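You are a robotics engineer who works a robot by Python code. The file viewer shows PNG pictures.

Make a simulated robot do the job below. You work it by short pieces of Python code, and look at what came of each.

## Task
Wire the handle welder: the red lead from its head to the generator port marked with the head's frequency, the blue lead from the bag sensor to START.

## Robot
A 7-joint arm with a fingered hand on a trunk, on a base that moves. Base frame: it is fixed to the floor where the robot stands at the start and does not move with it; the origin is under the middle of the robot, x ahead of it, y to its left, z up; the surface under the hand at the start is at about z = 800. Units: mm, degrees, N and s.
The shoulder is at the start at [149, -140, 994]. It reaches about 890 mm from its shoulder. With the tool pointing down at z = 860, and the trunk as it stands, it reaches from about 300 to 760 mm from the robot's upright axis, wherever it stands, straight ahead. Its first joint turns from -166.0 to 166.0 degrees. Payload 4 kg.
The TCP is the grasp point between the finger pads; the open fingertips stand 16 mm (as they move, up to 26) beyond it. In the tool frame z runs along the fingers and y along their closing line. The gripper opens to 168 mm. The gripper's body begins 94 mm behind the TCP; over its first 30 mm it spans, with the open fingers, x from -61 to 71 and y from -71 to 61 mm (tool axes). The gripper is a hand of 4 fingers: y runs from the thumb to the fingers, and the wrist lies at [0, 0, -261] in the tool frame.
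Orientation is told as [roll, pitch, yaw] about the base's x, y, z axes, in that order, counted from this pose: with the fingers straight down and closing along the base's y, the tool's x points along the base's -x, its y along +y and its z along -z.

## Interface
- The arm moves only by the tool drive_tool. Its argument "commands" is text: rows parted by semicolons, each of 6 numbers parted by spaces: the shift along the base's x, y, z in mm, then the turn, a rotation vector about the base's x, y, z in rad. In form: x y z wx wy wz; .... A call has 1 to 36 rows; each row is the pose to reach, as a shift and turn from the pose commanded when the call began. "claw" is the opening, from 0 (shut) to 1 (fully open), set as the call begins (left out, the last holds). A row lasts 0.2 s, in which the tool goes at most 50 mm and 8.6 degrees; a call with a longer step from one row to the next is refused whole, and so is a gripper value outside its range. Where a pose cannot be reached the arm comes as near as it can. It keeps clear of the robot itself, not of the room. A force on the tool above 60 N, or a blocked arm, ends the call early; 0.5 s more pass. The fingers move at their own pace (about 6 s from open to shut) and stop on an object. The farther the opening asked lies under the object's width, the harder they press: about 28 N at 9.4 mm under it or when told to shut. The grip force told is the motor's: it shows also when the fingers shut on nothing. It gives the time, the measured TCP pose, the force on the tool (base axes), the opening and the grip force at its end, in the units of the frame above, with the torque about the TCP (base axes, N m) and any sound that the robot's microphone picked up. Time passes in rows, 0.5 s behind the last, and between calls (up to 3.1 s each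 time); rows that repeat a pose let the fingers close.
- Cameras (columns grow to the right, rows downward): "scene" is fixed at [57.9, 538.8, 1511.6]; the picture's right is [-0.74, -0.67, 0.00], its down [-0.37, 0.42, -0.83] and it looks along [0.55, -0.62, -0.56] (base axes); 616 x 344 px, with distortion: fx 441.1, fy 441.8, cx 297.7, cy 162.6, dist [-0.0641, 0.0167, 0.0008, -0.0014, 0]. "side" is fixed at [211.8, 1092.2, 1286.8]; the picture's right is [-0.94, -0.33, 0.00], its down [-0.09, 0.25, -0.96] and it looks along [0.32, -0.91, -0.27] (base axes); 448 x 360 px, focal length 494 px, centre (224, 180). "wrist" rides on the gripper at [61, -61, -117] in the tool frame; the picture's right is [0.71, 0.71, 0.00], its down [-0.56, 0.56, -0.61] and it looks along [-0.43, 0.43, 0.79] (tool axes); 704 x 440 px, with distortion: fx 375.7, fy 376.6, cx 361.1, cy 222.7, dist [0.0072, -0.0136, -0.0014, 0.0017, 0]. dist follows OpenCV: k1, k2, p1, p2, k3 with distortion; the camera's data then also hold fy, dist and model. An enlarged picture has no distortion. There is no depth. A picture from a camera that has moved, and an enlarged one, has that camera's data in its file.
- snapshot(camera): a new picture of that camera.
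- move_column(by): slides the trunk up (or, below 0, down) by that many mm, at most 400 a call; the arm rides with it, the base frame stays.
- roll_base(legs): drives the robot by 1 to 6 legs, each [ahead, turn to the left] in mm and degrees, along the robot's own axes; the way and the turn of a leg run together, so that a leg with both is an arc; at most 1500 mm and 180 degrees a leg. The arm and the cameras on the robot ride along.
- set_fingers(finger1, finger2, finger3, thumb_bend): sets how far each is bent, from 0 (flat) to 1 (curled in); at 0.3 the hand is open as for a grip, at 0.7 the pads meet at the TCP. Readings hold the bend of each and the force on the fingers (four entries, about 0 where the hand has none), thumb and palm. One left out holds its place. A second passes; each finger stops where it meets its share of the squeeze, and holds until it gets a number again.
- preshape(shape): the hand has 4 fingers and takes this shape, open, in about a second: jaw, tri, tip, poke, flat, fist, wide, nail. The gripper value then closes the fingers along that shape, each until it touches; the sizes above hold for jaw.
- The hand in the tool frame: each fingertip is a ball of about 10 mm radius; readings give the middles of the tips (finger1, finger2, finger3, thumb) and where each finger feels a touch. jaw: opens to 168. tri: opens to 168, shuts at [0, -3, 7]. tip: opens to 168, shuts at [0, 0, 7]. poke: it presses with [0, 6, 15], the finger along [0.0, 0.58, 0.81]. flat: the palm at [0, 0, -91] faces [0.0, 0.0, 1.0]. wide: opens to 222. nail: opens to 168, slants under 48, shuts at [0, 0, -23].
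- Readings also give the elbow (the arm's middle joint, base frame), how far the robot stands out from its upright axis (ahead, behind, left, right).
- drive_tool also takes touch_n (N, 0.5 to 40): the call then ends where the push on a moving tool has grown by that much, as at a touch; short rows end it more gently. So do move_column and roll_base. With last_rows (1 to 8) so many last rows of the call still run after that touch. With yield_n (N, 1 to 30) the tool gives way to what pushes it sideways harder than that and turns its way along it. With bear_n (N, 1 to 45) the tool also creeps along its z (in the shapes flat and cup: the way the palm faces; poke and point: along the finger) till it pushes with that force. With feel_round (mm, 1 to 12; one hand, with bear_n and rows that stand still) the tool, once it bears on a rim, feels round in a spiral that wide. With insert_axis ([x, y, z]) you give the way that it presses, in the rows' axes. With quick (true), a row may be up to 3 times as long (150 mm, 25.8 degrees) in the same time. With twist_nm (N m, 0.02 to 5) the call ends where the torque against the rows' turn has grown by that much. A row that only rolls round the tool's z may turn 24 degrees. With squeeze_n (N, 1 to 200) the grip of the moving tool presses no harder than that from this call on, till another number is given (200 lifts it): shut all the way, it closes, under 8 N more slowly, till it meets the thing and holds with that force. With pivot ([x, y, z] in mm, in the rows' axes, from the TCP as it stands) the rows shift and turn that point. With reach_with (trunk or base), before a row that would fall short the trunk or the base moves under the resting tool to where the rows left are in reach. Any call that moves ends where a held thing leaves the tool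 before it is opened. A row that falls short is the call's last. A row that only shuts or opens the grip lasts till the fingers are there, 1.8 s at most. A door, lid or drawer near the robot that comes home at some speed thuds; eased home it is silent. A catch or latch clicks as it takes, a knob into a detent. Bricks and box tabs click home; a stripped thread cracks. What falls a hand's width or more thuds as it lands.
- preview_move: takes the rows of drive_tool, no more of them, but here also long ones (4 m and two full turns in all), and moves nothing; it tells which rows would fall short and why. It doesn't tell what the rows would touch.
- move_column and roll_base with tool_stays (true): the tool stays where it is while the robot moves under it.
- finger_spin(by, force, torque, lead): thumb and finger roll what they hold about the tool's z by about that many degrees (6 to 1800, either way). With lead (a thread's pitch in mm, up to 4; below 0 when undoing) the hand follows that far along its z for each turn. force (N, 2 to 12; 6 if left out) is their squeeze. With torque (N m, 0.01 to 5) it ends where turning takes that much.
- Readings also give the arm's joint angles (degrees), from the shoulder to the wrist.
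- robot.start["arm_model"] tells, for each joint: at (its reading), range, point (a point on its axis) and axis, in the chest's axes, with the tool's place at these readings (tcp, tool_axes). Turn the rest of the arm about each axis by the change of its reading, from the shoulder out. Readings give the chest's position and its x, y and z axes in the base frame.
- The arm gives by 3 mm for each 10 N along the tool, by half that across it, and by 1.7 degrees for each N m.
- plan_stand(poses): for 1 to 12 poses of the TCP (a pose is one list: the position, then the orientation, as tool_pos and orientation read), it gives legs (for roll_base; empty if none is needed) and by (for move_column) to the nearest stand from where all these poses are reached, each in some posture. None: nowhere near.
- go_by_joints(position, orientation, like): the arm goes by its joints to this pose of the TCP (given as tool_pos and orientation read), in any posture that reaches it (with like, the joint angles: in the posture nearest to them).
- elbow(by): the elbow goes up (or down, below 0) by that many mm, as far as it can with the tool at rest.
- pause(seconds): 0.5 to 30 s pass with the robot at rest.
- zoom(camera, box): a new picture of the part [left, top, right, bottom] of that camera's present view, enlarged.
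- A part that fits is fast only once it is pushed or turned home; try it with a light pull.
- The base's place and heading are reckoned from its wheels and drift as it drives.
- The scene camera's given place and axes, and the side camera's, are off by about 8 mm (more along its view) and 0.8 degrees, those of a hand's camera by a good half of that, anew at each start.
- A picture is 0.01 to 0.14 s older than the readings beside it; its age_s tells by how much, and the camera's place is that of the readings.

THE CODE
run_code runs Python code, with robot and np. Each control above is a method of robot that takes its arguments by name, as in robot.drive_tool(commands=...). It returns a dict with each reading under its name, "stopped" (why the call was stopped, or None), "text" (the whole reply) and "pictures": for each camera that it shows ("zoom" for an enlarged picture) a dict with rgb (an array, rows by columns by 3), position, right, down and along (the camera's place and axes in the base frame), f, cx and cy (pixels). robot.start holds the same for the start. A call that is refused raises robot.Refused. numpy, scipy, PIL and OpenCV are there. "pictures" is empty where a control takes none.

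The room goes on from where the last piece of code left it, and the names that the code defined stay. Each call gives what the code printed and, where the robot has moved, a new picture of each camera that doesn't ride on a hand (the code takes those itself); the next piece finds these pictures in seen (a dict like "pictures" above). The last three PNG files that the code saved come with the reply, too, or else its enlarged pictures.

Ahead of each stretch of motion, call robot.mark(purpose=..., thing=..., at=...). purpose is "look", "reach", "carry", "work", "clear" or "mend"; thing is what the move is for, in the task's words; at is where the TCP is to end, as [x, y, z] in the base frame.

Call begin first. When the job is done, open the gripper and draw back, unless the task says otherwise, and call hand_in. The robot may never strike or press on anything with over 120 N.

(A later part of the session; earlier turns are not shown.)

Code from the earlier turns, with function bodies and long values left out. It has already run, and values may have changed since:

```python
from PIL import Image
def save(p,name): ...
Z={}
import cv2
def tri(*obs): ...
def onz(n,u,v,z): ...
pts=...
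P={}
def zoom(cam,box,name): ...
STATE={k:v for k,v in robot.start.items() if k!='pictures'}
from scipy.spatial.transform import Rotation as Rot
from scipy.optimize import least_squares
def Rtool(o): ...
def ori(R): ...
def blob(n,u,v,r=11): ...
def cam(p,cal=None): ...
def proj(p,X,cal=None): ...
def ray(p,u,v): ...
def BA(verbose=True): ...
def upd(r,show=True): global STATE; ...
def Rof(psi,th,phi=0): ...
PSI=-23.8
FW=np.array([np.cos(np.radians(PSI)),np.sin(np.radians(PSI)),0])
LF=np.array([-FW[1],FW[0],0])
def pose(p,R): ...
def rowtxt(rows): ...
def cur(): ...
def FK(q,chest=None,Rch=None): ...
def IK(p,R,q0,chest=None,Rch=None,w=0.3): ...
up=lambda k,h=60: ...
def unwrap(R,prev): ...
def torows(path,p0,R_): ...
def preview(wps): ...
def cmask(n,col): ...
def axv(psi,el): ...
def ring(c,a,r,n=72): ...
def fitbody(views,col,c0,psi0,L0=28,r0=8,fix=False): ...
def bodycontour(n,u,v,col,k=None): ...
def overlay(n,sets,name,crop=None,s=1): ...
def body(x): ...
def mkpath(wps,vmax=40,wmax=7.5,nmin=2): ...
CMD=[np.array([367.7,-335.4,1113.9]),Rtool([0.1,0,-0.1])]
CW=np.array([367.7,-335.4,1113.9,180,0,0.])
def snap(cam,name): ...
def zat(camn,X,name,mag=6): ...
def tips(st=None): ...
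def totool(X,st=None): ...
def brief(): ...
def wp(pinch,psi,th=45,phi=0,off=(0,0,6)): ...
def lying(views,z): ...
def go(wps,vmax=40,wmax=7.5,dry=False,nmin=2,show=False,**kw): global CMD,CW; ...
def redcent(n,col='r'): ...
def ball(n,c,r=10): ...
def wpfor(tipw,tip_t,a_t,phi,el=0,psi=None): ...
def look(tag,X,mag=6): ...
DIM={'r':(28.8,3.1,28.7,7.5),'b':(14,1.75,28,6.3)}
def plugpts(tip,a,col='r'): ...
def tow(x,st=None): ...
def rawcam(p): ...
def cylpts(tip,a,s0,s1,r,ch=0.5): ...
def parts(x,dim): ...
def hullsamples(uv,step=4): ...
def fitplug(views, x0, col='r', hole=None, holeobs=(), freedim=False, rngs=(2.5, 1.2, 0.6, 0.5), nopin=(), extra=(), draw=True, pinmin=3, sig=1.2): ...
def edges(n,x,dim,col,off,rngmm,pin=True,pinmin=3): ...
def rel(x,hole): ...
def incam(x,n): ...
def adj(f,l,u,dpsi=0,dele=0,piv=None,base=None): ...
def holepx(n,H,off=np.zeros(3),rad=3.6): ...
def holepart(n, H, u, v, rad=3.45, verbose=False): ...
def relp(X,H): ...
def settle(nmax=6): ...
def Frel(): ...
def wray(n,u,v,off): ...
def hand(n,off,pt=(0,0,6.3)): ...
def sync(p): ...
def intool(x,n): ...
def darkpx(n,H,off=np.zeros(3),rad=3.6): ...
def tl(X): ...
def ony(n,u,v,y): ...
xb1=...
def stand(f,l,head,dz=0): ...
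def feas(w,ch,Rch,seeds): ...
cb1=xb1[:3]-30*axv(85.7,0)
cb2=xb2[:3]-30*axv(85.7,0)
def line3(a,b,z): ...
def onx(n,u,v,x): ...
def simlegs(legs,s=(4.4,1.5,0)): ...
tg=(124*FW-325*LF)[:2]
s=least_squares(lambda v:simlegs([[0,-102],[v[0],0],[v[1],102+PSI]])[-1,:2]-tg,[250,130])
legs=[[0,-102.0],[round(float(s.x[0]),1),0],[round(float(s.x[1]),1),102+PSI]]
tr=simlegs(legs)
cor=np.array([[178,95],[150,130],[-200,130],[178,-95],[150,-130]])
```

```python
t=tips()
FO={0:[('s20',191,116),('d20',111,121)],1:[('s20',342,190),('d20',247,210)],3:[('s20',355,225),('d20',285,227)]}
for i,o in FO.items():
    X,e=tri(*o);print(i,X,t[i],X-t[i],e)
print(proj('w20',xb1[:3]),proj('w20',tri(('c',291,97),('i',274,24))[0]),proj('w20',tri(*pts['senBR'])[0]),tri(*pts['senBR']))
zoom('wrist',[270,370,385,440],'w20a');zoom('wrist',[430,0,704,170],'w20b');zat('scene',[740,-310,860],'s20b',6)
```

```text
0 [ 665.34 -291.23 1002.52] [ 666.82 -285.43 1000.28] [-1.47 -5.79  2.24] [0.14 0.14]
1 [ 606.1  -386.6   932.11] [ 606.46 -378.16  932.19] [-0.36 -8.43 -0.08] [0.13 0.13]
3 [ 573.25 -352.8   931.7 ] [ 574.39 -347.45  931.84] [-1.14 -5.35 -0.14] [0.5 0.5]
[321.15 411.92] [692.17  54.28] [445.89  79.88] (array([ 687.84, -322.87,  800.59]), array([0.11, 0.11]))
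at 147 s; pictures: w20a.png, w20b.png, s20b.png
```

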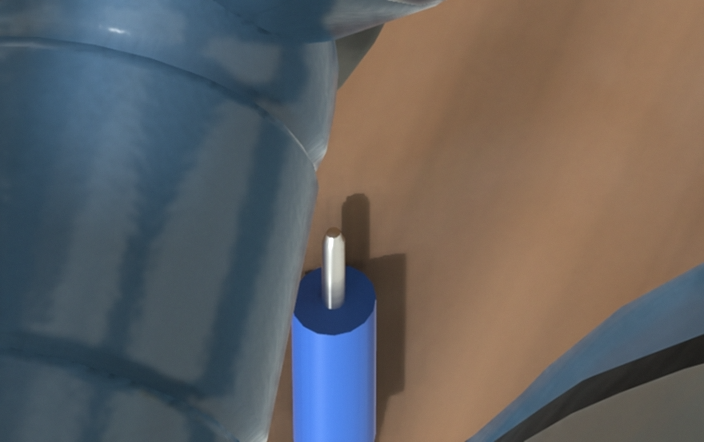

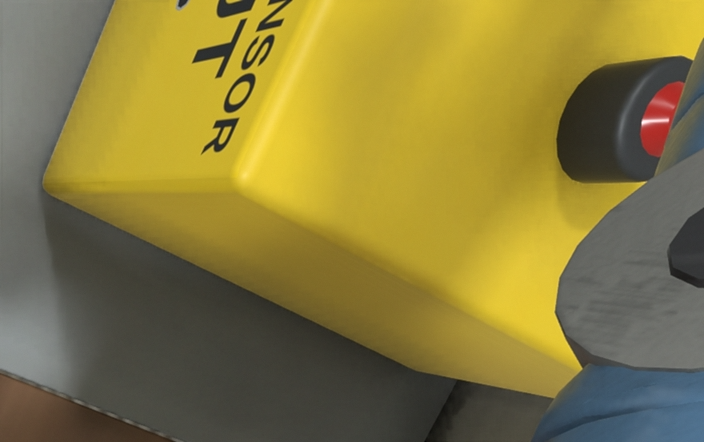

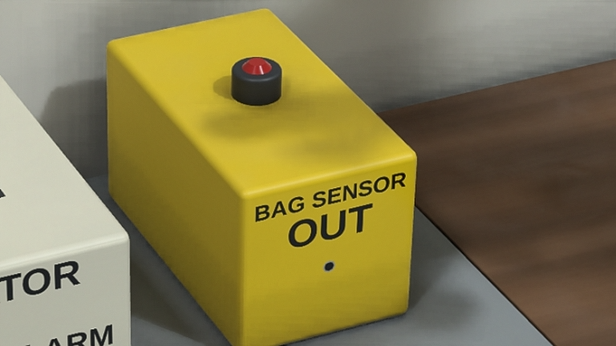

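```python
C0=np.array([590,-365,0.])
def o2w(X,v): return (np.array(X)-C0)@Rot.from_euler('z',v[0],degrees=True).as_matrix().T+C0+np.array([v[1],v[2],0])
def w2o(X,v): return (np.array(X)-C0-np.array([v[1],v[2],0]))@Rot.from_euler('z',v[0],degrees=True).as_matrix()+C0
cornerS=onz('s20b',408,312,800.8)
def f(v):
    r=[(proj('w20a',w2o(xb1[:3],v)-v[3:6])-[333,233])/5,(proj('w20b',w2o(cornerS,v)-v[3:6])-[44,187])/3,(proj('w20b',w2o(P['out'],v)-v[3:6])-[184,0])/2,v[3:6]/1.2]
    for i,o in FO.items():
        for n,a,b in o: r.append((proj(n,o2w(t[i],v))-[a,b])/3)
    return np.concatenate(r)
s=least_squares(f,np.zeros(6));print(s.x,s.fun)
ODO=s.x[:3].copy();RO=Rot.from_euler('z',ODO[0],degrees=True).as_matrix()
def fixstate(S):
    S['tool_pos']=o2w(S['tool_pos'],ODO).round(1).tolist();S['orientation']=ori(RO@Rtool(S['orientation'])).round(2).tolist()
    S['chest position']=o2w(S['chest position'],ODO).tolist();S['chest axes']=(np.array(S['chest axes'])@RO.T).tolist()
def upd(r,show=True):
    global STATE
    STATE={k:v for k,v in r.items() if k!='pictures'};fixstate(STATE)
    if show: print(r['text'])
    return r
def fixpic(p):
    p['position']=o2w(p['position'],ODO)
    for k in('right','down','along'): p[k]=RO@p[k]
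_zoom,_snap=zoom,snap
def zoom(c,box,name):
    p=_zoom(c,box,name)
    if c=='wrist': fixpic(p)
    return p
def snap(c,name):
    p=_snap(c,name)
    if c=='wrist': fixpic(p)
    return p
def rowtxt(rows): return '; '.join(' '.join('%.4f'%v for v in np.r_[r[:3]@RO,r[3:]@RO]) for r in rows)
fixstate(STATE)
for n in('w20','w20a','w20b'): fixpic(Z[n])
def resync():
    global CW,CMD
    p,R=cur();s=least_squares(lambda x:Rot.from_matrix(Rof(*x)@R.T).as_rotvec(),CW[3:]);CW=np.r_[p,s.x];CMD=[p,R]
resync();print(CW)
for th in (22,25,28):
    w=wp(cb1,85.7,th);go([w+[3,10,60,-3,0,0],w],dry=True)
print(preview([(w[:3],Rof(*w[3:])) for w in [wp(cb2+[0,0,60],85.7,33),wp(cb2,85.7,33),wp([600,-350,880],30,33),wp(P['start']-20*FW,PSI,33,15)]])['text'])
```

```text
[-0.31 -1.84 -3.92  0.08  1.56  2.64] [-0.21  0.44 -0.97  2.9   0.89 -2.04  0.06  1.3   2.2  -0.51  1.37 -0.35  1.33 -0.54  1.05  0.13  0.48 -0.    0.53 -0.08 -0.05]
[ 586.8  -368.3   938.7    45.07   22.3     0.19]
10 every row is in reach
fingertips at the last pose, as now bent (base frame): [[582.0, -522.0, 879.0], [597.0, -632.0, 811.0], [575.0, -631.0, 875.0], [553.0, -629.0, 811.0]]
10 every row is in reach
fingertips at the last pose, as now bent (base frame): [[582.0, -526.0, 884.0], [597.0, -632.0, 811.0], [574.0, -634.0, 875.0], [553.0, -629.0, 811.0]]
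10 every row is in reach
fingertips at the last pose, as now bent (base frame): [[582.0, -530.0, 890.0], [597.0, -632.0, 811.0], [574.0, -637.0, 875.0], [553.0, -629.0, 811.0]]
every row is in reach
fingertips at the last pose, as now bent (base frame): [[812.0, -113.0, 925.0], [727.0, -75.0, 835.0], [718.0, -65.0, 901.0], [743.0, -36.0, 847.0]]
at 147 s; pictures: scene, side
```

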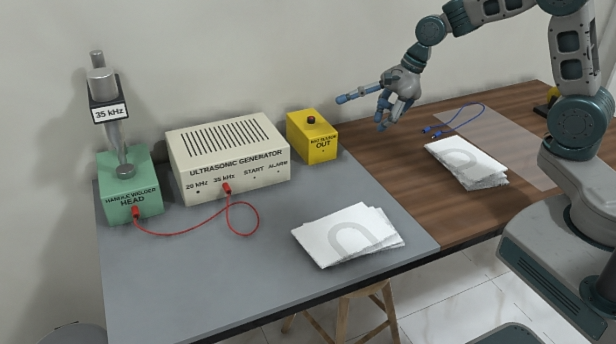

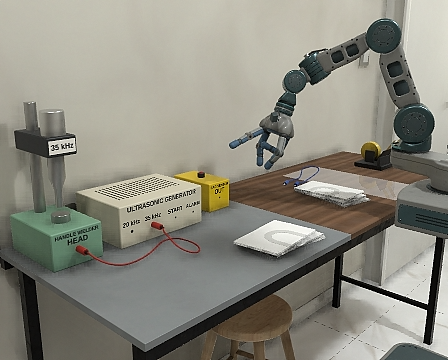

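```python
w=wp(cb1+[1.0,0,0],85.7,27)
go([w+[3,12,62,-3,0,0],w+[0,0,17,0,0,0]],vmax=36)
zoom('wrist',[260,100,460,300],'w21');zat('scene',cb1+[-10,0,8],'s21',8);zat('side',cb1+[-10,0,8],'d21',10);print(tips(),cb1)
```

```text
t 150.1 pos [572.2, -637.0, 833.6] ori [0.0, 26.9, -94.51] F [0.0, 0.4, -0.4] None T [-0.03, -0.01, -0.03] 
  bend [0.0, 0.64, 1.0, 0.64] ff [0.1, 0.0, 0.1, 0.1, 0.0, 0.1] tips [[126.2, 0.0, -14.8], [0.1, 22.4, 7.0], [24.3, -0.1, -52.5], [-0.7, -22.0, 7.2]] q [23.5, -5.6, 66.2, 51.1, -65.3, 66.3, 23.5] stop None
  > opening: 115.2
  > grasp_force: 0.1
[[ 580.52 -531.48  903.9 ]
 [ 594.79 -635.52  827.4 ]
 [ 571.94 -639.07  891.41]
 [ 550.48 -632.64  826.86]] [ 571.52 -634.27  811.3 ]
at 150 s; pictures: scene, side, w21.png, s21.png, d21.png
```

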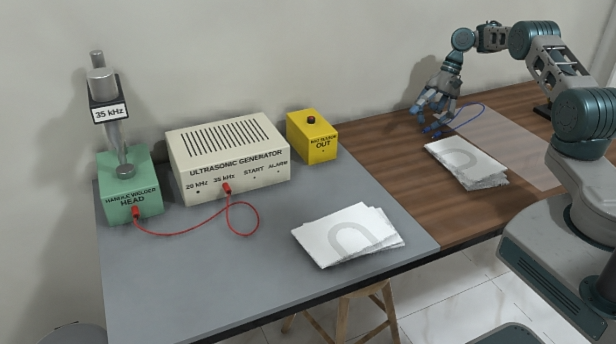

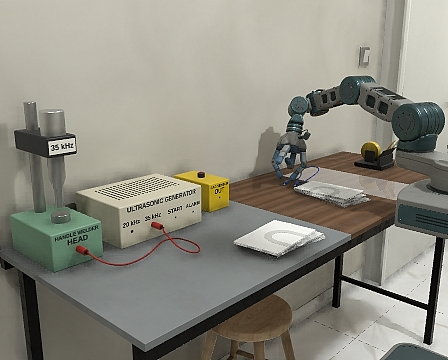

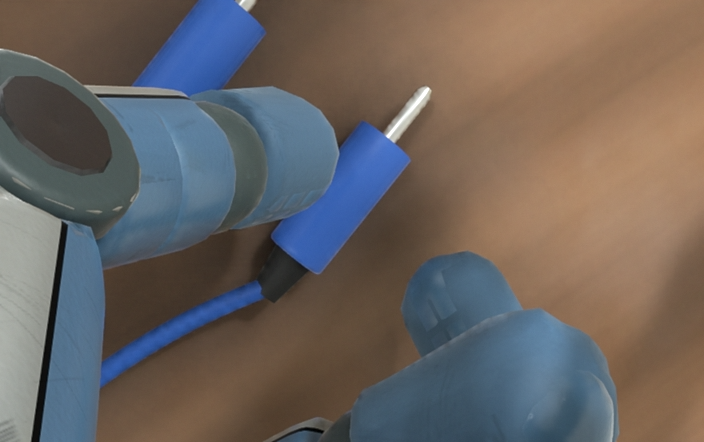

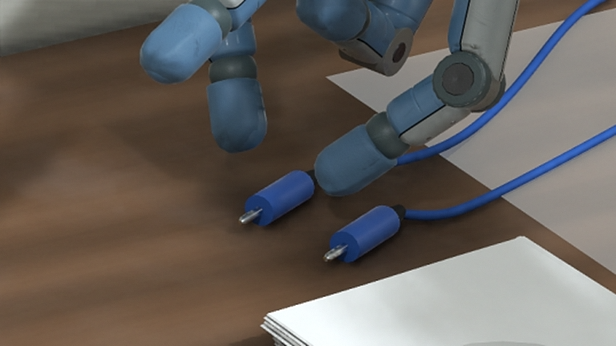

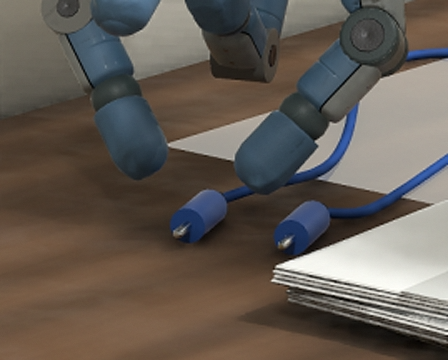

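```python
def cmask(n,col):
    a=cv2.GaussianBlur(Z[n]['rgb'].astype(np.float32),(0,0),0.6);r,g,b=a[...,0],a[...,1],a[...,2]
    if col=='r': return (r-np.maximum(g,b))/(r+g+b+30)>0.13
    return ((b-r)/(r+g+b+30)>0.12)&((b-g)/(np.maximum(b-r,1))>0.61)
Image.fromarray(np.vstack([np.pad(cmask(n,'b'),((0,0),(0,704-Z[n]['rgb'].shape[1]))) for n in('w21','s21','d21')]).astype(np.uint8)*255).resize((352,574)).save('m.png')
x21=fitplug(['w21','s21','d21'],np.r_[xb1[:5]],'b',freedim=True,rngs=(0,2,1.2,.6,.5),extra=[('w21',427,90,0),('s21',241,220,0),('d21',175,235,0)],sig=2.5,draw=False)
print('target',x21[:3]-30*axv(*x21[3:5]),'hand',hand('w21',x21[5:8],(0,0,7.1)))
th_=tri(('s21',338,171),('d21',261,166),wray('w21',273,152,x21[5:8]));f2_=tri(('s21',239,129),('d21',139,151),wray('w21',453,303,x21[5:8]))
print(th_,f2_,(th_[0]+f2_[0])/2,CMD[0]+CMD[1]@np.array([0,0,7.1]))
```

```text
tip [ 573.78 -604.61  807.31] psi,el [85.65  0.34] camoff [-0.5   0.68  2.67] dim [12.95  1.54 30.01  6.46] sd [0.14 0.39 0.16 0.2  0.23] [('w21', 'body', 103), ('w21', 'pin', 26), ('s21', 'body', 90), ('d21', 'body', 73)]
target [ 571.51 -634.52  807.13] hand [ 573.25 -634.49  829.17]
(array([ 549.36, -632.25,  827.77]), array([0.36, 0.17, 0.43])) (array([ 595.27, -636.47,  828.06]), array([0.31, 0.37, 0.21])) [ 572.32 -634.36  827.91] [ 572.56 -633.77  827.32]
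at 150 s; pictures: m.png
```

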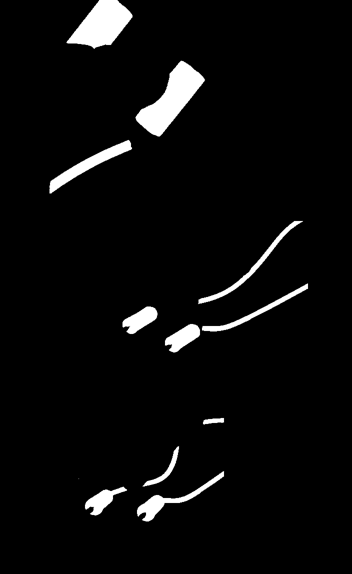

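```python
DIM['b']=(12.9,1.7,30,6.42)
go([CW+[-0.7,0,-15.4,0,0,0]],vmax=5);print(tips())
upd(robot.set_fingers(finger2=0.672,thumb_bend=0.672),False);brief();print(tips())
zoom('wrist',[260,100,460,300],'w22');zat('scene',cb1+[-10,0,8],'s22',8);zat('side',cb1+[-10,0,8],'d22',10)
```

```text
t 151.6 pos [571.1, -638.8, 818.1] ori [0.1, 27.1, -94.41] F [0.1, -0.4, -0.1] None T [0.01, 0.01, 0.02] 
  bend [0.0, 0.64, 1.0, 0.64] ff [0.0, 0.0, 0.0, 0.1, 0.5, 0.0] tips [[126.2, 0.0, -14.8], [0.1, 22.4, 7.0], [24.3, -0.1, -52.5], [-0.7, -22.0, 7.2]] q [28.0, -11.9, 67.2, 52.2, -60.2, 64.5, 19.7] stop None
  > opening: 115.2
  > grasp_force: 0.5
  > touch: [-, -, -, [-5.9, -23.2, 18.2]]
[[ 579.19 -533.51  888.76]
 [ 593.7  -637.27  811.95]
 [ 570.73 -641.06  875.91]
 [ 549.38 -634.44  811.34]]
t 152.9 pos [571.0, -638.8, 818.0] ori [0.1, 27.0, -94.51] F [-0.2, 0.8, 0.5] [-0.46, 0.09, 0.94] T [-0.02, 0.0, -0.02] 
  bend [0.0, 0.68, 1.0, 0.66] ff [0.0, 0.1, 0.0, 0.0, 0.4, 0.1] tips [[126.2, 0.0, -14.8], [0.8, 14.2, 5.4], [24.3, -0.1, -52.5], [-0.4, -17.9, 7.4]] q [28.1, -11.9, 67.2, 52.3, -60.2, 64.5, 19.7] stop None
  > opening: 113.8
  > grasp_force: 0.5
  > touch: [-, -, -, [-6.0, -19.7, 18.1]]
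[[ 579.29 -533.4   888.48]
 [ 585.41 -636.77  813.57]
 [ 570.64 -640.96  875.81]
 [ 553.41 -634.39  811.2 ]]
at 153 s; pictures: scene, side, w22.png, s22.png, d22.png
```

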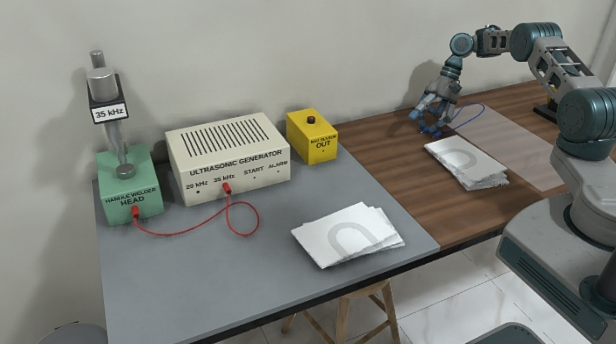

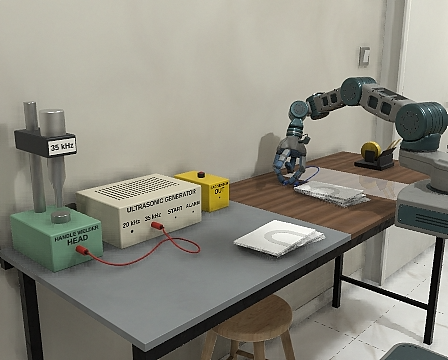

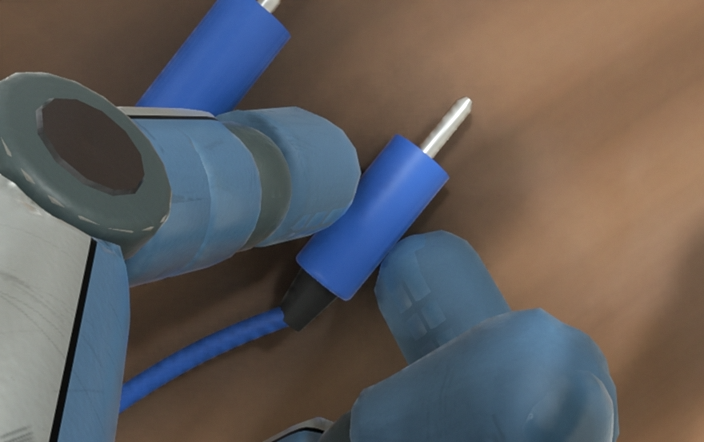

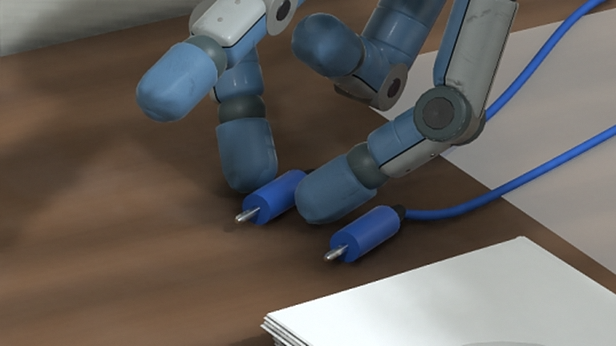

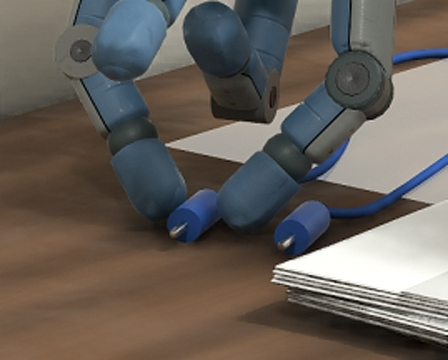

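```python
go([CW+[0.5,0.5,-0.6,0,0,1.5]],vmax=3,nmin=1)
upd(robot.set_fingers(finger2=0.691,thumb_bend=0.690),False);settle(8);brief();print(tips())
zoom('wrist',[260,100,460,300],'w22');zat('scene',cb1+[-10,0,8],'s22',8);zat('side',cb1+[-10,0,8],'d22',10)
```

```text
t 154.2 pos [571.5, -638.5, 818.3] ori [-1.5, 27.0, -95.31] F [-0.2, -0.2, 0.6] None T [0.01, 0.0, -0.01] 
  bend [0.0, 0.67, 1.0, 0.67] ff [0.0, 0.8, 0.0, 0.0, 0.0, 0.0] tips [[126.2, 0.0, -14.8], [-0.2, 14.7, 6.8], [24.3, -0.1, -52.5], [-0.2, -14.8, 7.4]] q [21.3, -3.1, 68.9, 49.2, -64.6, 67.2, 23.0] stop None
  > opening: 114.0
  > grasp_force: 0.5
  > touch: [-, [-5.1, 16.0, 18.1], -, -]
   155.4 [0.0, 0.67, 1.0, 0.69] [0.0, 2.8, 0.1, 0.1, 2.9, 0.0] [[-0.2, 14.7, 6.8], [0.4, -6.8, 2.7]] [0.58, -0.4, 2.51]
   156.0 [0.0, 0.67, 1.0, 0.69] [0.1, 2.4, 0.0, 0.0, 4.2, 0.1] [[-0.2, 14.7, 6.8], [0.4, -6.8, 2.7]] [-0.05, -0.02, 3.07]
t 156.0 pos [570.7, -638.3, 819.2] ori [-1.4, 26.9, -95.11] F [-1.1, 0.1, 3.1] [-0.05, -0.02, 3.07] T [0.0, 0.02, -0.01] 
  bend [0.0, 0.67, 1.0, 0.69] ff [0.1, 2.4, 0.0, 0.0, 4.2, 0.1] tips [[126.2, 0.0, -14.8], [-0.2, 14.7, 6.8], [24.3, -0.1, -52.5], [0.4, -6.8, 2.7]] q [21.3, -3.0, 68.7, 49.3, -64.7, 67.2, 23.0] stop None
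  > opening: 112.7
  > grasp_force: 3.1
  > touch: [-, [-2.1, 8.6, 10.2], -, [-1.9, -2.0, 7.4]]
[[ 580.49 -532.9   889.49]
 [ 585.44 -636.55  812.73]
 [ 571.69 -640.47  877.  ]
 [ 564.   -636.19  817.12]]
at 156 s; pictures: scene, side, w22.png, s22.png, d22.png
```

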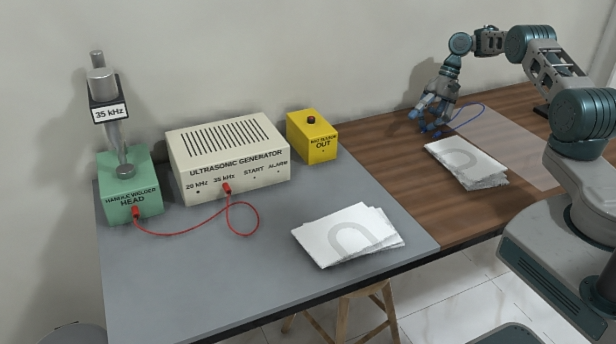

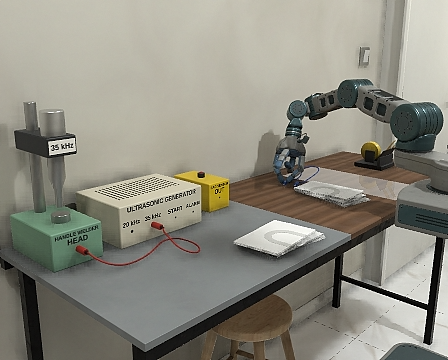

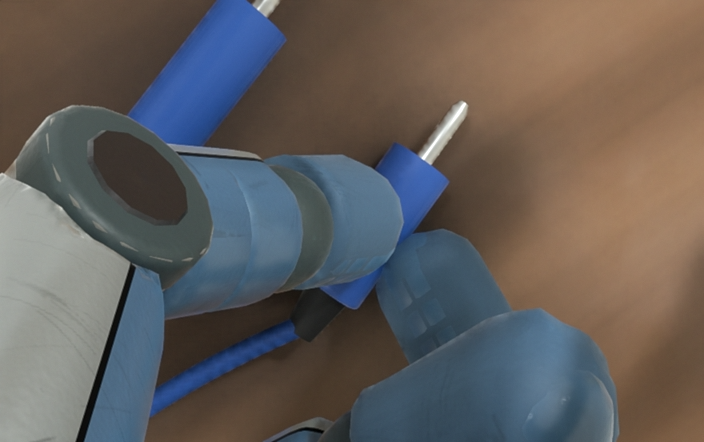

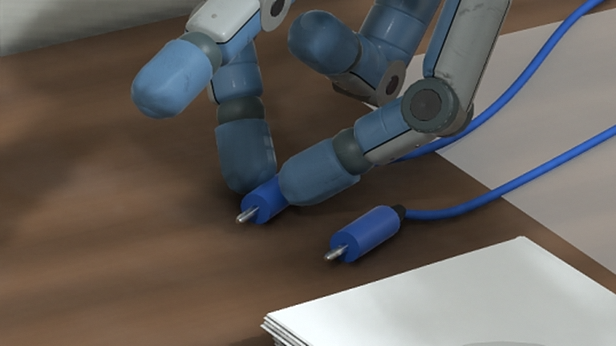

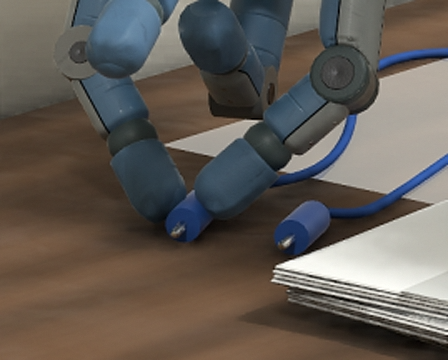

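```python
robot.mark(purpose='mend',thing='blue lead plug',at=[float(v) for v in CW[:3]])
upd(robot.set_fingers(finger2=0.672,thumb_bend=0.665),False);brief()
zoom('wrist',[260,100,460,300],'w22');zat('scene',cb1+[-10,0,8],'s22',8);zat('side',cb1+[-10,0,8],'d22',10)
```

```text
t 157.3 pos [572.1, -637.5, 819.2] ori [-1.4, 26.9, -95.31] F [0.6, 0.4, 1.2] [0.34, -0.06, 1.3] T [-0.01, -0.04, 0.01] 
  bend [0.0, 0.68, 1.0, 0.66] ff [0.0, 1.6, 0.1, 0.1, 0.0, 0.0] tips [[126.2, 0.0, -14.8], [0.2, 12.7, 7.2], [24.3, -0.1, -52.5], [-0.9, -16.4, 6.4]] q [21.4, -3.1, 68.8, 49.3, -64.6, 67.1, 23.0] stop None
  > opening: 114.0
  > grasp_force: 0.9
  > touch: [-, [-4.8, 12.6, 17.1], -, -]
at 158 s; pictures: scene, side, w22.png, s22.png, d22.png
```

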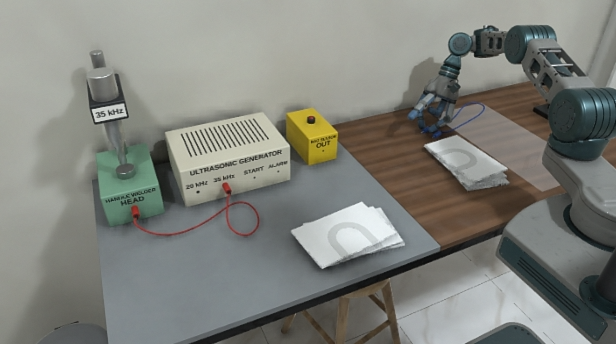

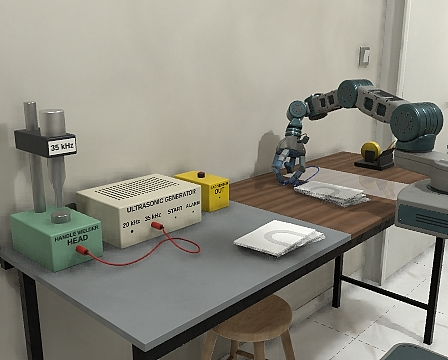

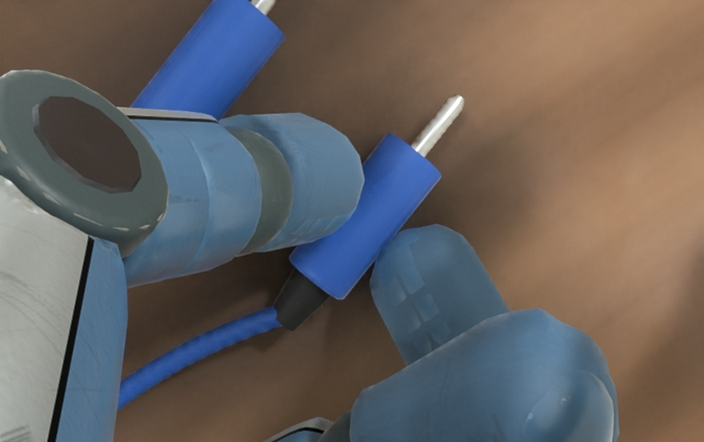

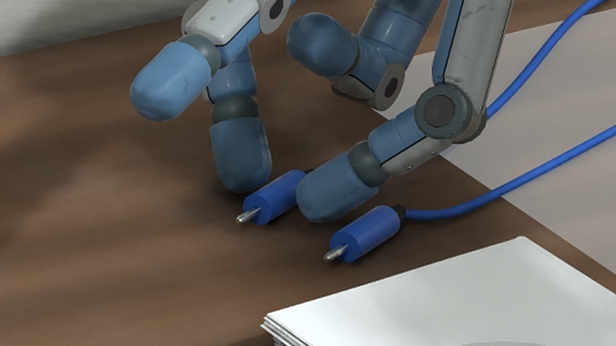

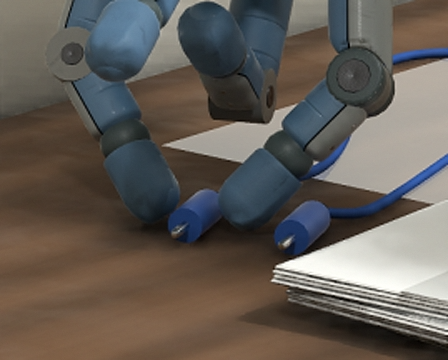

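```python
upd(robot.set_fingers(finger2=0.692,thumb_bend=0.675),False);settle(8);brief();print(tips())
zoom('wrist',[260,100,460,300],'w22');zat('scene',cb1+[-10,0,8],'s22',8);zat('side',cb1+[-10,0,8],'d22',10)
```

```text
159.2 [0.0, 0.67, 1.0, 0.67] [0.0, 1.5, 0.1, 0.0, 0.1, 0.1] [[-0.8, 15.7, 6.5], [-0.2, -14.2, 5.7]] [0.32, 0.11, 1.5]
   159.7 [0.0, 0.7, 1.0, 0.67] [0.1, 3.5, 0.0, 0.0, 1.4, 0.0] [[0.1, 9.0, 7.3], [-0.3, -16.6, 6.2]] [0.63, -0.3, 1.4]
   160.2 [0.0, 0.68, 1.0, 0.68] [0.1, 0.4, 0.1, 0.0, 0.5, 0.0] [[0.2, 15.2, 5.8], [0.3, -13.2, 5.8]] [-0.06, 0.02, 1.44]
   160.8 [0.0, 0.7, 1.0, 0.67] [0.1, 2.6, 0.0, 0.0, 1.1, 0.1] [[0.1, 9.5, 6.7], [0.7, -16.2, 6.8]] [0.91, -0.7, 1.41]
   161.4 [0.0, 0.67, 1.0, 0.67] [0.0, 0.5, 0.0, 0.0, 0.4, 0.0] [[0.3, 14.5, 6.2], [0.4, -14.5, 6.5]] [0.38, 0.25, 1.03]
   162.0 [0.0, 0.7, 1.0, 0.66] [0.0, 1.5, 0.0, 0.1, 0.8, 0.0] [[-0.3, 9.2, 7.3], [0.9, -17.5, 6.8]] [0.61, 0.09, 2.07]
   162.5 [0.0, 0.67, 1.0, 0.69] [0.0, 1.0, 0.0, 0.0, 2.1, 0.1] [[-0.5, 15.4, 6.4], [0.3, -11.5, 7.6]] [0.16, 0.16, 0.59]
   163.1 [0.0, 0.71, 1.0, 0.64] [0.0, 0.5, 0.0, 0.0, 0.4, 0.0] [[-0.9, 7.0, 6.4], [-0.6, -20.5, 5.9]] [0.64, -0.51, 1.97]
t 163.7 pos [570.8, -637.7, 819.7] ori [-1.5, 26.9, -95.21] F [-1.1, 0.5, 1.6] [-1.3, 0.11, 1.45] T [-0.03, 0.02, -0.01] 
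  bend [0.0, 0.67, 1.0, 0.7] ff [0.0, 1.2, 0.1, 0.1, 2.5, 0.1] tips [[126.2, 0.0, -14.8], [-0.3, 15.6, 6.8], [24.3, -0.1, -52.5], [-0.5, -10.0, 7.0]] q [21.3, -3.1, 68.8, 49.3, -64.6, 67.2, 23.0] stop None
  > opening: 113.3
  > grasp_force: 1.9
  > touch: [-, [-2.4, 11.0, 13.6], -, [-2.1, -3.1, 11.5]]
[[ 580.8  -532.32  889.99]
 [ 586.42 -636.12  813.14]
 [ 571.88 -639.88  877.5 ]
 [ 560.9  -634.18  813.47]]
at 164 s; pictures: scene, side, w22.png, s22.png, d22.png
```

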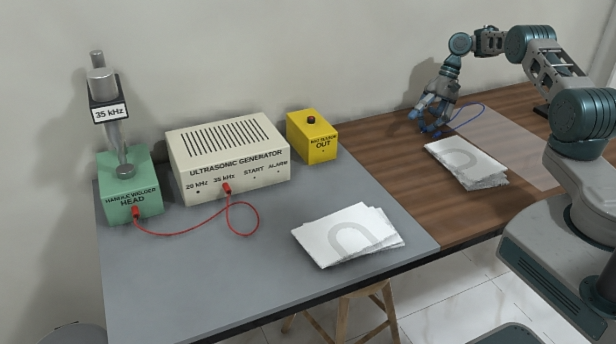

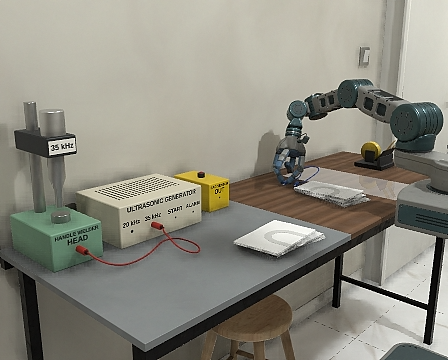

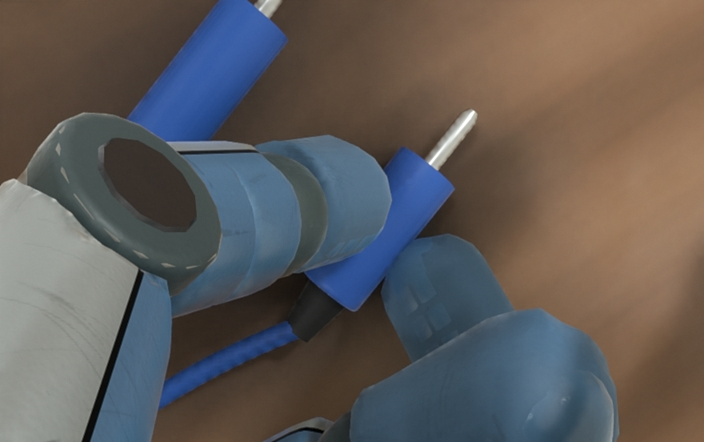

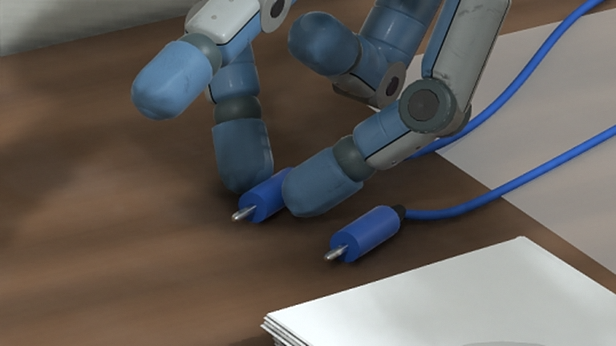

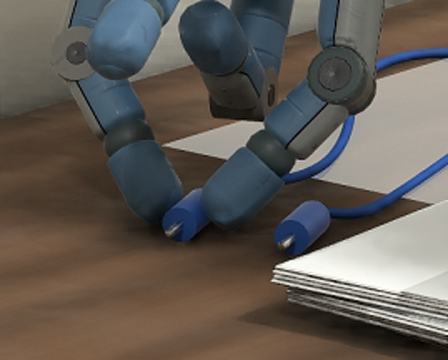

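```python
c=CMD[0]+CMD[1]@np.array([0,0,6.])
w=wp(c+[22,18,0.8],84,21,0)
robot.mark(purpose='mend',thing='blue lead plug',at=[float(v) for v in w[:3]])
go([w],vmax=6,wmax=3)
if STATE['stopped']: go([w],vmax=6,wmax=3)
X=tips()[[1,3]].mean(0)
zoom('wrist',[260,100,460,300],'w23');zat('scene',X+[-15,0,0],'s23',8);zat('side',X+[-15,0,0],'d23',10)
```

```text
STOPPED stopped in row 2: the held thing left the tool; the commanded pose is now the measured one
t 164.5 pos [574.2, -636.5, 818.9] ori [-1.4, 26.3, -95.31] F [-0.4, 0.0, 1.0] None T [0.02, -0.01, -0.04] 
  bend [0.0, 0.7, 1.0, 0.66] ff [0.1, 0.8, 0.1, 0.0, 1.8, 0.0] tips [[126.2, 0.0, -14.8], [-0.4, 7.9, 7.5], [24.3, -0.1, -52.5], [-0.2, -18.2, 6.7]] q [24.0, -7.4, 68.1, 50.2, -62.0, 66.6, 22.2] stop stopped in row 2: the held thing left the tool; the commanded pose is now the measured one
  > opening: 114.4
  > grasp_force: 1.1
  > touch: [-, [-1.7, 1.7, 9.5], -, [-1.8, -10.9, 10.0]]
  > stopped in row 2: the held thing left the tool; the commanded pose is now the measured one
STOPPED stopped in row 3: the held thing left the tool; the commanded pose is now the measured one
t 165.6 pos [579.0, -629.4, 819.9] ori [-0.1, 21.1, -95.91] F [-1.5, -0.4, 1.9] None T [0.01, 0.05, 0.02] 
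  bend [0.0, 0.7, 1.0, 0.66] ff [0.0, 0.7, 0.1, 0.0, 2.0, 0.0] tips [[126.2, 0.0, -14.8], [0.4, 8.8, 7.3], [24.3, -0.1, -52.5], [-0.2, -18.2, 6.7]] q [36.5, -28.3, 61.4, 59.1, -43.5, 62.0, 13.0] stop stopped in row 3: the held thing left the tool; the commanded pose is now the measured one
  > opening: 114.3
  > grasp_force: 1.5
  > touch: [-, [-1.7, 1.9, 11.3], -, [-0.7, -10.1, 10.2]]
  > stopped in row 3: the held thing left the tool; the commanded pose is now the measured one
at 166 s; pictures: scene, side, w23.png, s23.png, d23.png
```

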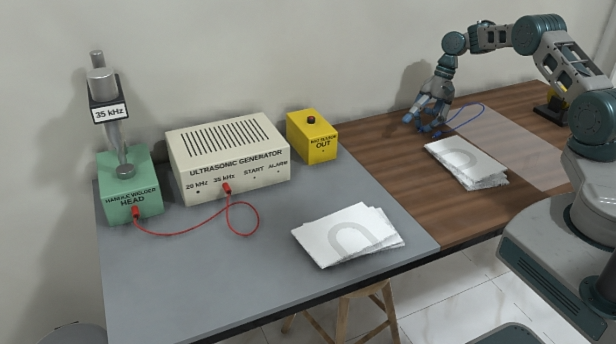

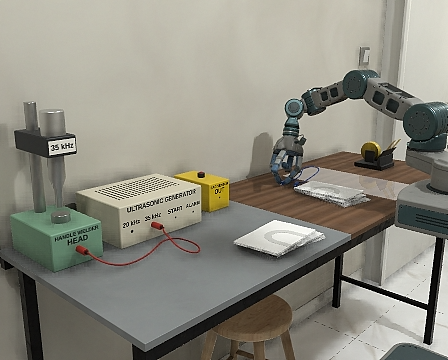

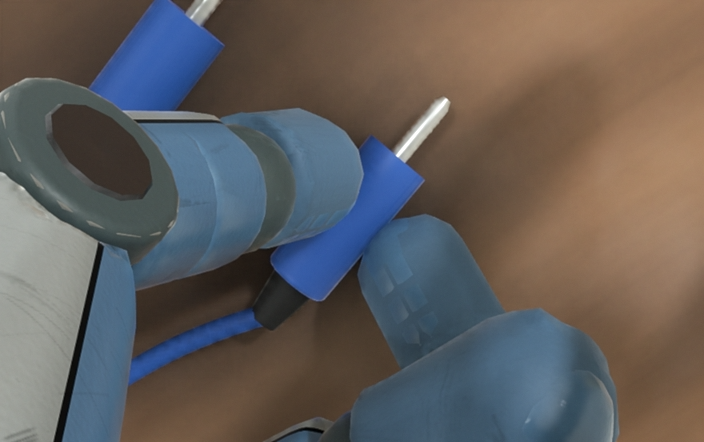

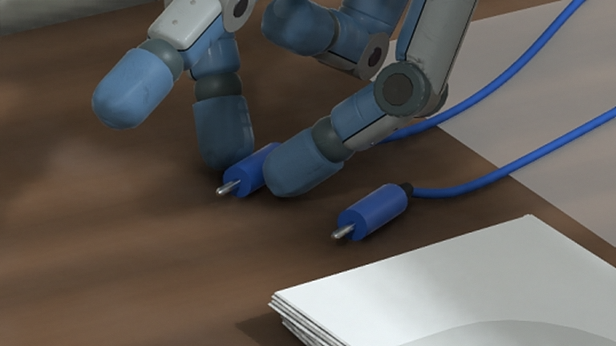

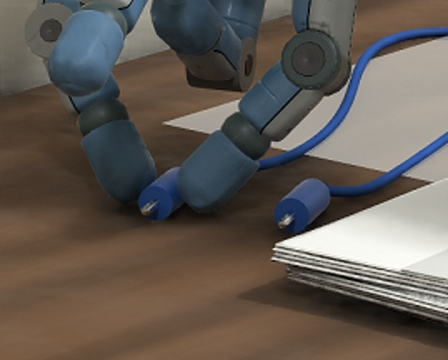

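```python
upd(robot.set_fingers(finger2=0.63,thumb_bend=0.655),False);brief();resync()
c=CMD[0]+CMD[1]@np.array([0,0,6.])
go([wp([c[0]+3,c[1]-1,815.0],84,21,0),wp([c[0]+21,c[1]-3,815.0],84,18,0)],vmax=6,wmax=3)
c=CMD[0]+CMD[1]@np.array([0,0,6.])
go([wp(c+[-3,0,20],84,14,0),wp(c+[-3,3,75],84,0,0)],vmax=25)
zoom('wrist',[180,100,480,400],'w24');zat('scene',[570,-630,808],'s24',8);zat('side',[570,-630,808],'d24',10)
```

```text
t 167.1 pos [579.1, -629.4, 819.9] ori [0.0, 21.1, -95.91] F [-0.1, 0.4, 0.7] [0.22, -0.02, 0.69] T [0.0, -0.01, 0.01] 
  bend [0.0, 0.63, 1.0, 0.65] ff [0.1, 0.0, 0.0, 0.1, 0.0, 0.0] tips [[126.2, 0.0, -14.8], [0.8, 23.7, 7.2], [24.3, -0.1, -52.5], [0.7, -21.2, 7.2]] q [36.6, -28.4, 61.3, 59.2, -43.4, 61.9, 12.9] stop None
  > opening: 114.4
  > grasp_force: 0.0
t 168.7 pos [600.3, -632.3, 818.2] ori [0.0, 18.1, -95.91] F [0.3, 0.0, 0.0] None T [0.0, -0.01, -0.02] 
  bend [0.0, 0.63, 1.0, 0.65] ff [0.0, 0.1, 0.0, 0.1, 0.1, 0.0] tips [[126.2, 0.0, -14.8], [0.8, 23.7, 7.2], [24.3, -0.1, -52.5], [0.7, -21.2, 7.2]] q [32.5, -25.8, 63.1, 54.4, -41.0, 64.4, 13.0] stop None
  > opening: 114.8
  > grasp_force: 0.1
t 170.4 pos [597.1, -628.4, 894.1] ori [0.0, 0.1, -96.01] F [-0.2, 0.0, -0.7] None T [0.02, 0.02, 0.01] 
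  bend [0.0, 0.63, 1.0, 0.65] ff [0.0, 0.0, 0.1, 0.1, 0.1, 0.0] tips [[126.2, 0.0, -14.8], [0.8, 23.7, 7.2], [24.3, -0.1, -52.5], [-0.3, -19.8, 6.9]] q [44.3, -55.1, 50.6, 57.6, -0.2, 71.8, -6.2] stop None
  > opening: 114.6
  > grasp_force: 0.0
at 170 s; pictures: scene, side, w24.png, s24.png, d24.png
```

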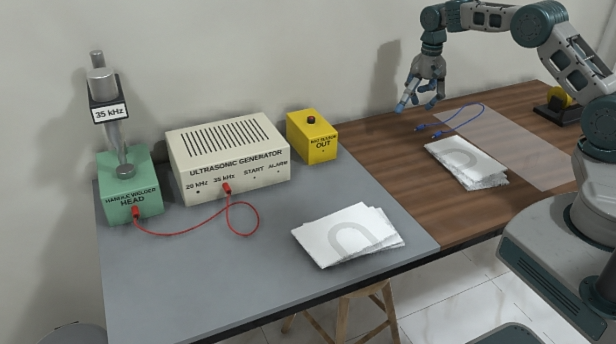

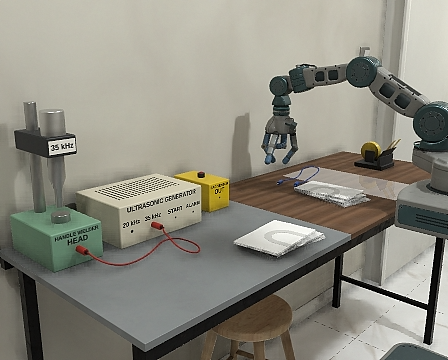

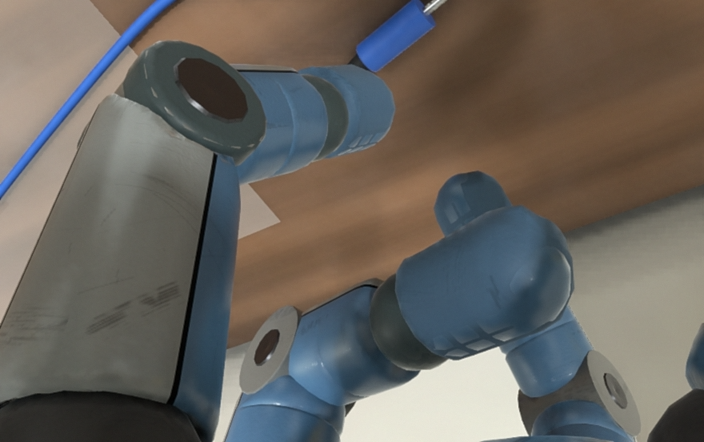

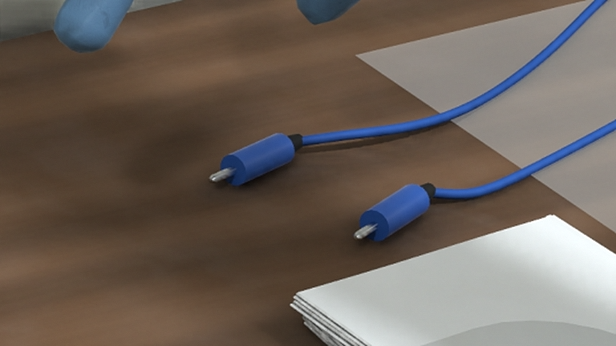

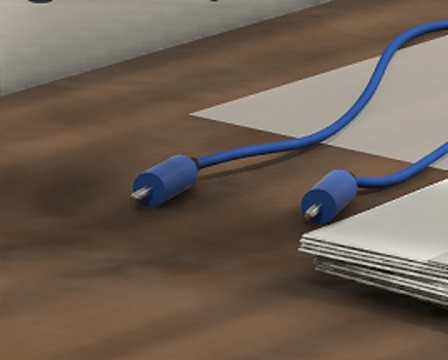

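```python
t0=tri(('s24',212,179),('d24',135,195))[0]
xb1=fitplug(['s24','d24'],np.r_[t0,76,0],'b',rngs=(0,2,1.2,.6,.5),extra=[('s24',211,179,0),('d24',135,195,0)],draw=False)
cb1=xb1[:3]-28*axv(*xb1[3:5]);print(cb1)
robot.mark(purpose='reach',thing='blue lead plug',at=[float(cb1[0]),float(cb1[1]),808.0])
upd(robot.preshape(shape='nail'),False);brief()
go([[cb1[0],cb1[1],845,xb1[3],0,0]],vmax=3,claw=26/168,nmin=24)
X=cur()[0]
zoom('wrist',[200,80,520,380],'w25');zat('scene',X,'s25',6);zat('side',X,'d25',8)
```

```text
tip [ 598.73 -603.05  807.27] psi,el [79.49 -0.22] camoff [-0.  0. -0.] dim  sd [0.15 0.26 0.16 0.24 0.21] [('s24', 'body', 91), ('d24', 'body', 84)]
[ 593.62 -630.58  807.38]
t 171.3 pos [597.2, -628.5, 893.8] ori [-0.1, 0.0, -96.01] F [-0.5, -0.5, 0.2] None T [-0.01, -0.01, 0.0] 
  bend [0.05, 0.31, 0.16, 0.3] ff [0.0, 0.1, 0.0, 0.0, 0.0, 0.1] tips [[124.1, -0.3, -13.3], [0.1, 92.0, 7.8], [-111.7, 0.0, -2.5], [-1.3, -93.0, 7.2]] q [44.2, -55.0, 50.6, 57.6, 0.0, 71.9, -6.4] stop None
  > opening: 168.1
  > grasp_force: 0.0
t 176.5 pos [594.2, -631.6, 845.0] ori [-0.3, 0.0, -100.41] F [-1.3, 0.0, 0.0] None T [0.02, 0.01, -0.01] 
  bend [0.04, 0.71, 0.04, 0.47] ff [0.1, 0.0, 0.0, 0.0, 0.0, 0.0] tips [[124.1, -0.3, -13.3], [0.2, 23.0, -24.3], [-124.0, -0.1, -13.4], [0.6, -22.7, -23.2]] q [45.0, -55.6, 54.6, 60.7, 0.0, 64.9, -2.0] stop None
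  > opening: 26.5
  > grasp_force: 0.1
at 177 s; pictures: scene, side, w25.png, s25.png, d25.png
```

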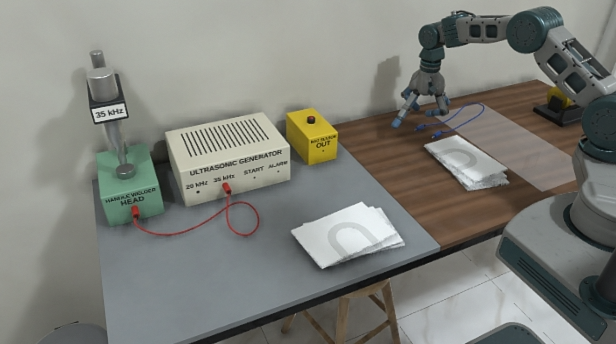

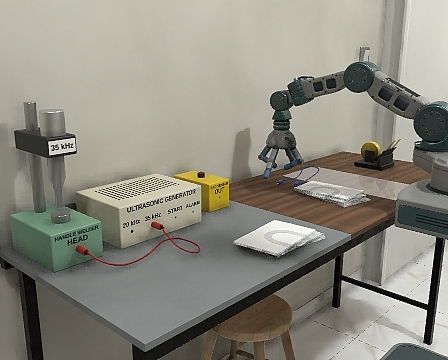

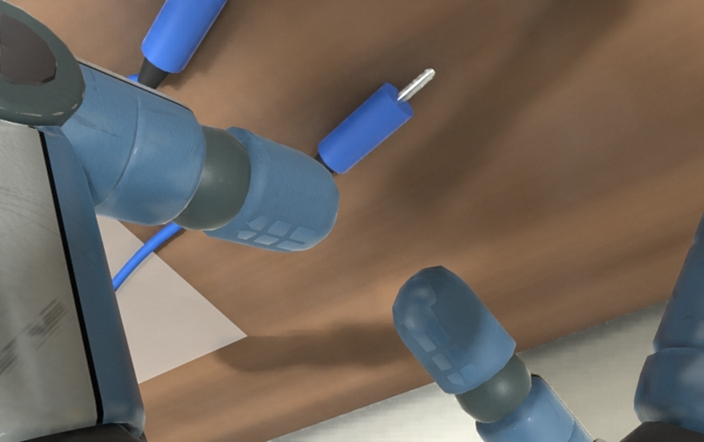

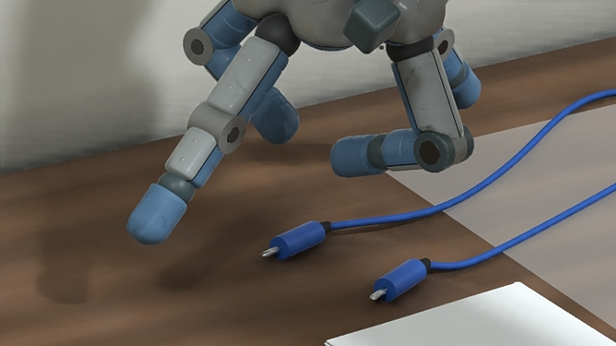

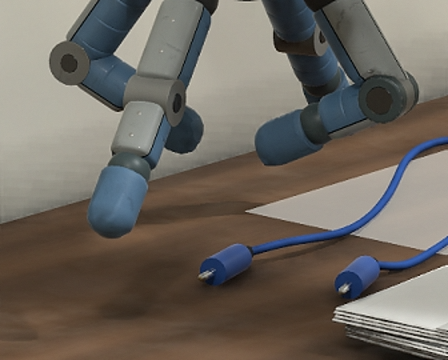

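```python
x25=fitplug(['w25','s25','d25'],xb1[:5],'b',rngs=(2,1.2,.6,.5),sig=2.5,draw=False)
print(hand('w25',x25[5:8],(0,0,-23.7)),tri(('s25',356,158),('d25',277,143),wray('w25',283,197,x25[5:8])),tri(('s25',276,123),('d25',183,132),wray('w25',435,311,x25[5:8])),tips())
go([[cb1[0],cb1[1],801,xb1[3],0,0]],vmax=15)
go([[cb1[0],cb1[1],787,xb1[3],0,0]],vmax=1.5,touch_n=7);print(tips())
X=cb1
zoom('wrist',[200,80,520,380],'w26');zat('scene',X,'s26',6);zat('side',X,'d26',8)
```

```text
tip [ 599.06 -603.68  806.76] psi,el [79.18 -0.82] camoff [-0.62  1.78  1.64] dim  sd [0.15 0.32 0.2  0.18 0.26] [('w25', 'body', 114), ('w25', 'pin', 21), ('s25', 'body', 69), ('d25', 'body', 65)]
[ 595.12 -631.01  868.56] (array([ 569.78, -627.17,  866.6 ]), array([1.58, 1.46, 0.53])) (array([ 617.68, -635.3 ,  866.71]), array([1.15, 1.28, 0.45])) [[ 616.4  -509.5   858.3 ]
 [ 616.98 -635.58  869.18]
 [ 571.76 -753.55  858.4 ]
 [ 572.1  -626.93  868.32]]
t 178.0 pos [594.0, -631.0, 799.6] ori [-0.3, 0.0, -100.41] F [0.9, -0.6, 0.2] None T [0.02, 0.03, 0.01] 
  bend [0.04, 0.71, 0.04, 0.47] ff [0.0, 0.1, 0.0, 0.0, 0.0, 0.0] tips [[124.1, -0.3, -13.3], [0.2, 23.0, -24.3], [-124.0, -0.1, -13.4], [0.6, -22.7, -23.2]] q [45.8, -56.4, 59.7, 60.3, 0.0, 60.3, -1.9] stop None
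  > opening: 26.6
  > grasp_force: 0.1
STOPPED stopped in row 9: the force on the tool changed by as much as was asked; the commanded pose now lies on the row's line, as far along as the tool got
t 180.3 pos [594.7, -633.5, 795.5] ori [-0.2, 0.0, -100.41] F [0.8, 0.3, 2.7] None T [-0.02, 0.02, -0.01] 
  bend [0.03, 0.71, 0.03, 0.47] ff [1.1, 0.1, 1.2, 0.0, 0.0, 0.0] tips [[124.5, -0.5, -14.4], [0.2, 23.0, -24.3], [-125.2, -0.1, -13.3], [0.6, -22.7, -23.2]] q [45.5, -56.1, 60.3, 60.4, 0.0, 59.6, -2.0] stop stopped in row 9: the force on the tool changed by as much as was asked; the commanded pose now lies on the row's line, as far along as the tool got
  > opening: 26.6
  > grasp_force: 0.1
  > touch: [[124.1, 0.0, -6.0], -, [-125.1, -0.9, -6.2], -]
  > stopped in row 9: the force on the tool changed by as much as was asked; the commanded pose now lies on the row's line, as far along as the tool got
[[ 616.75 -510.97  809.9 ]
 [ 617.44 -637.47  819.72]
 [ 572.02 -756.63  808.8 ]
 [ 572.56 -628.82  818.78]]
at 180 s; pictures: scene, side, w26.png, s26.png, d26.png
```

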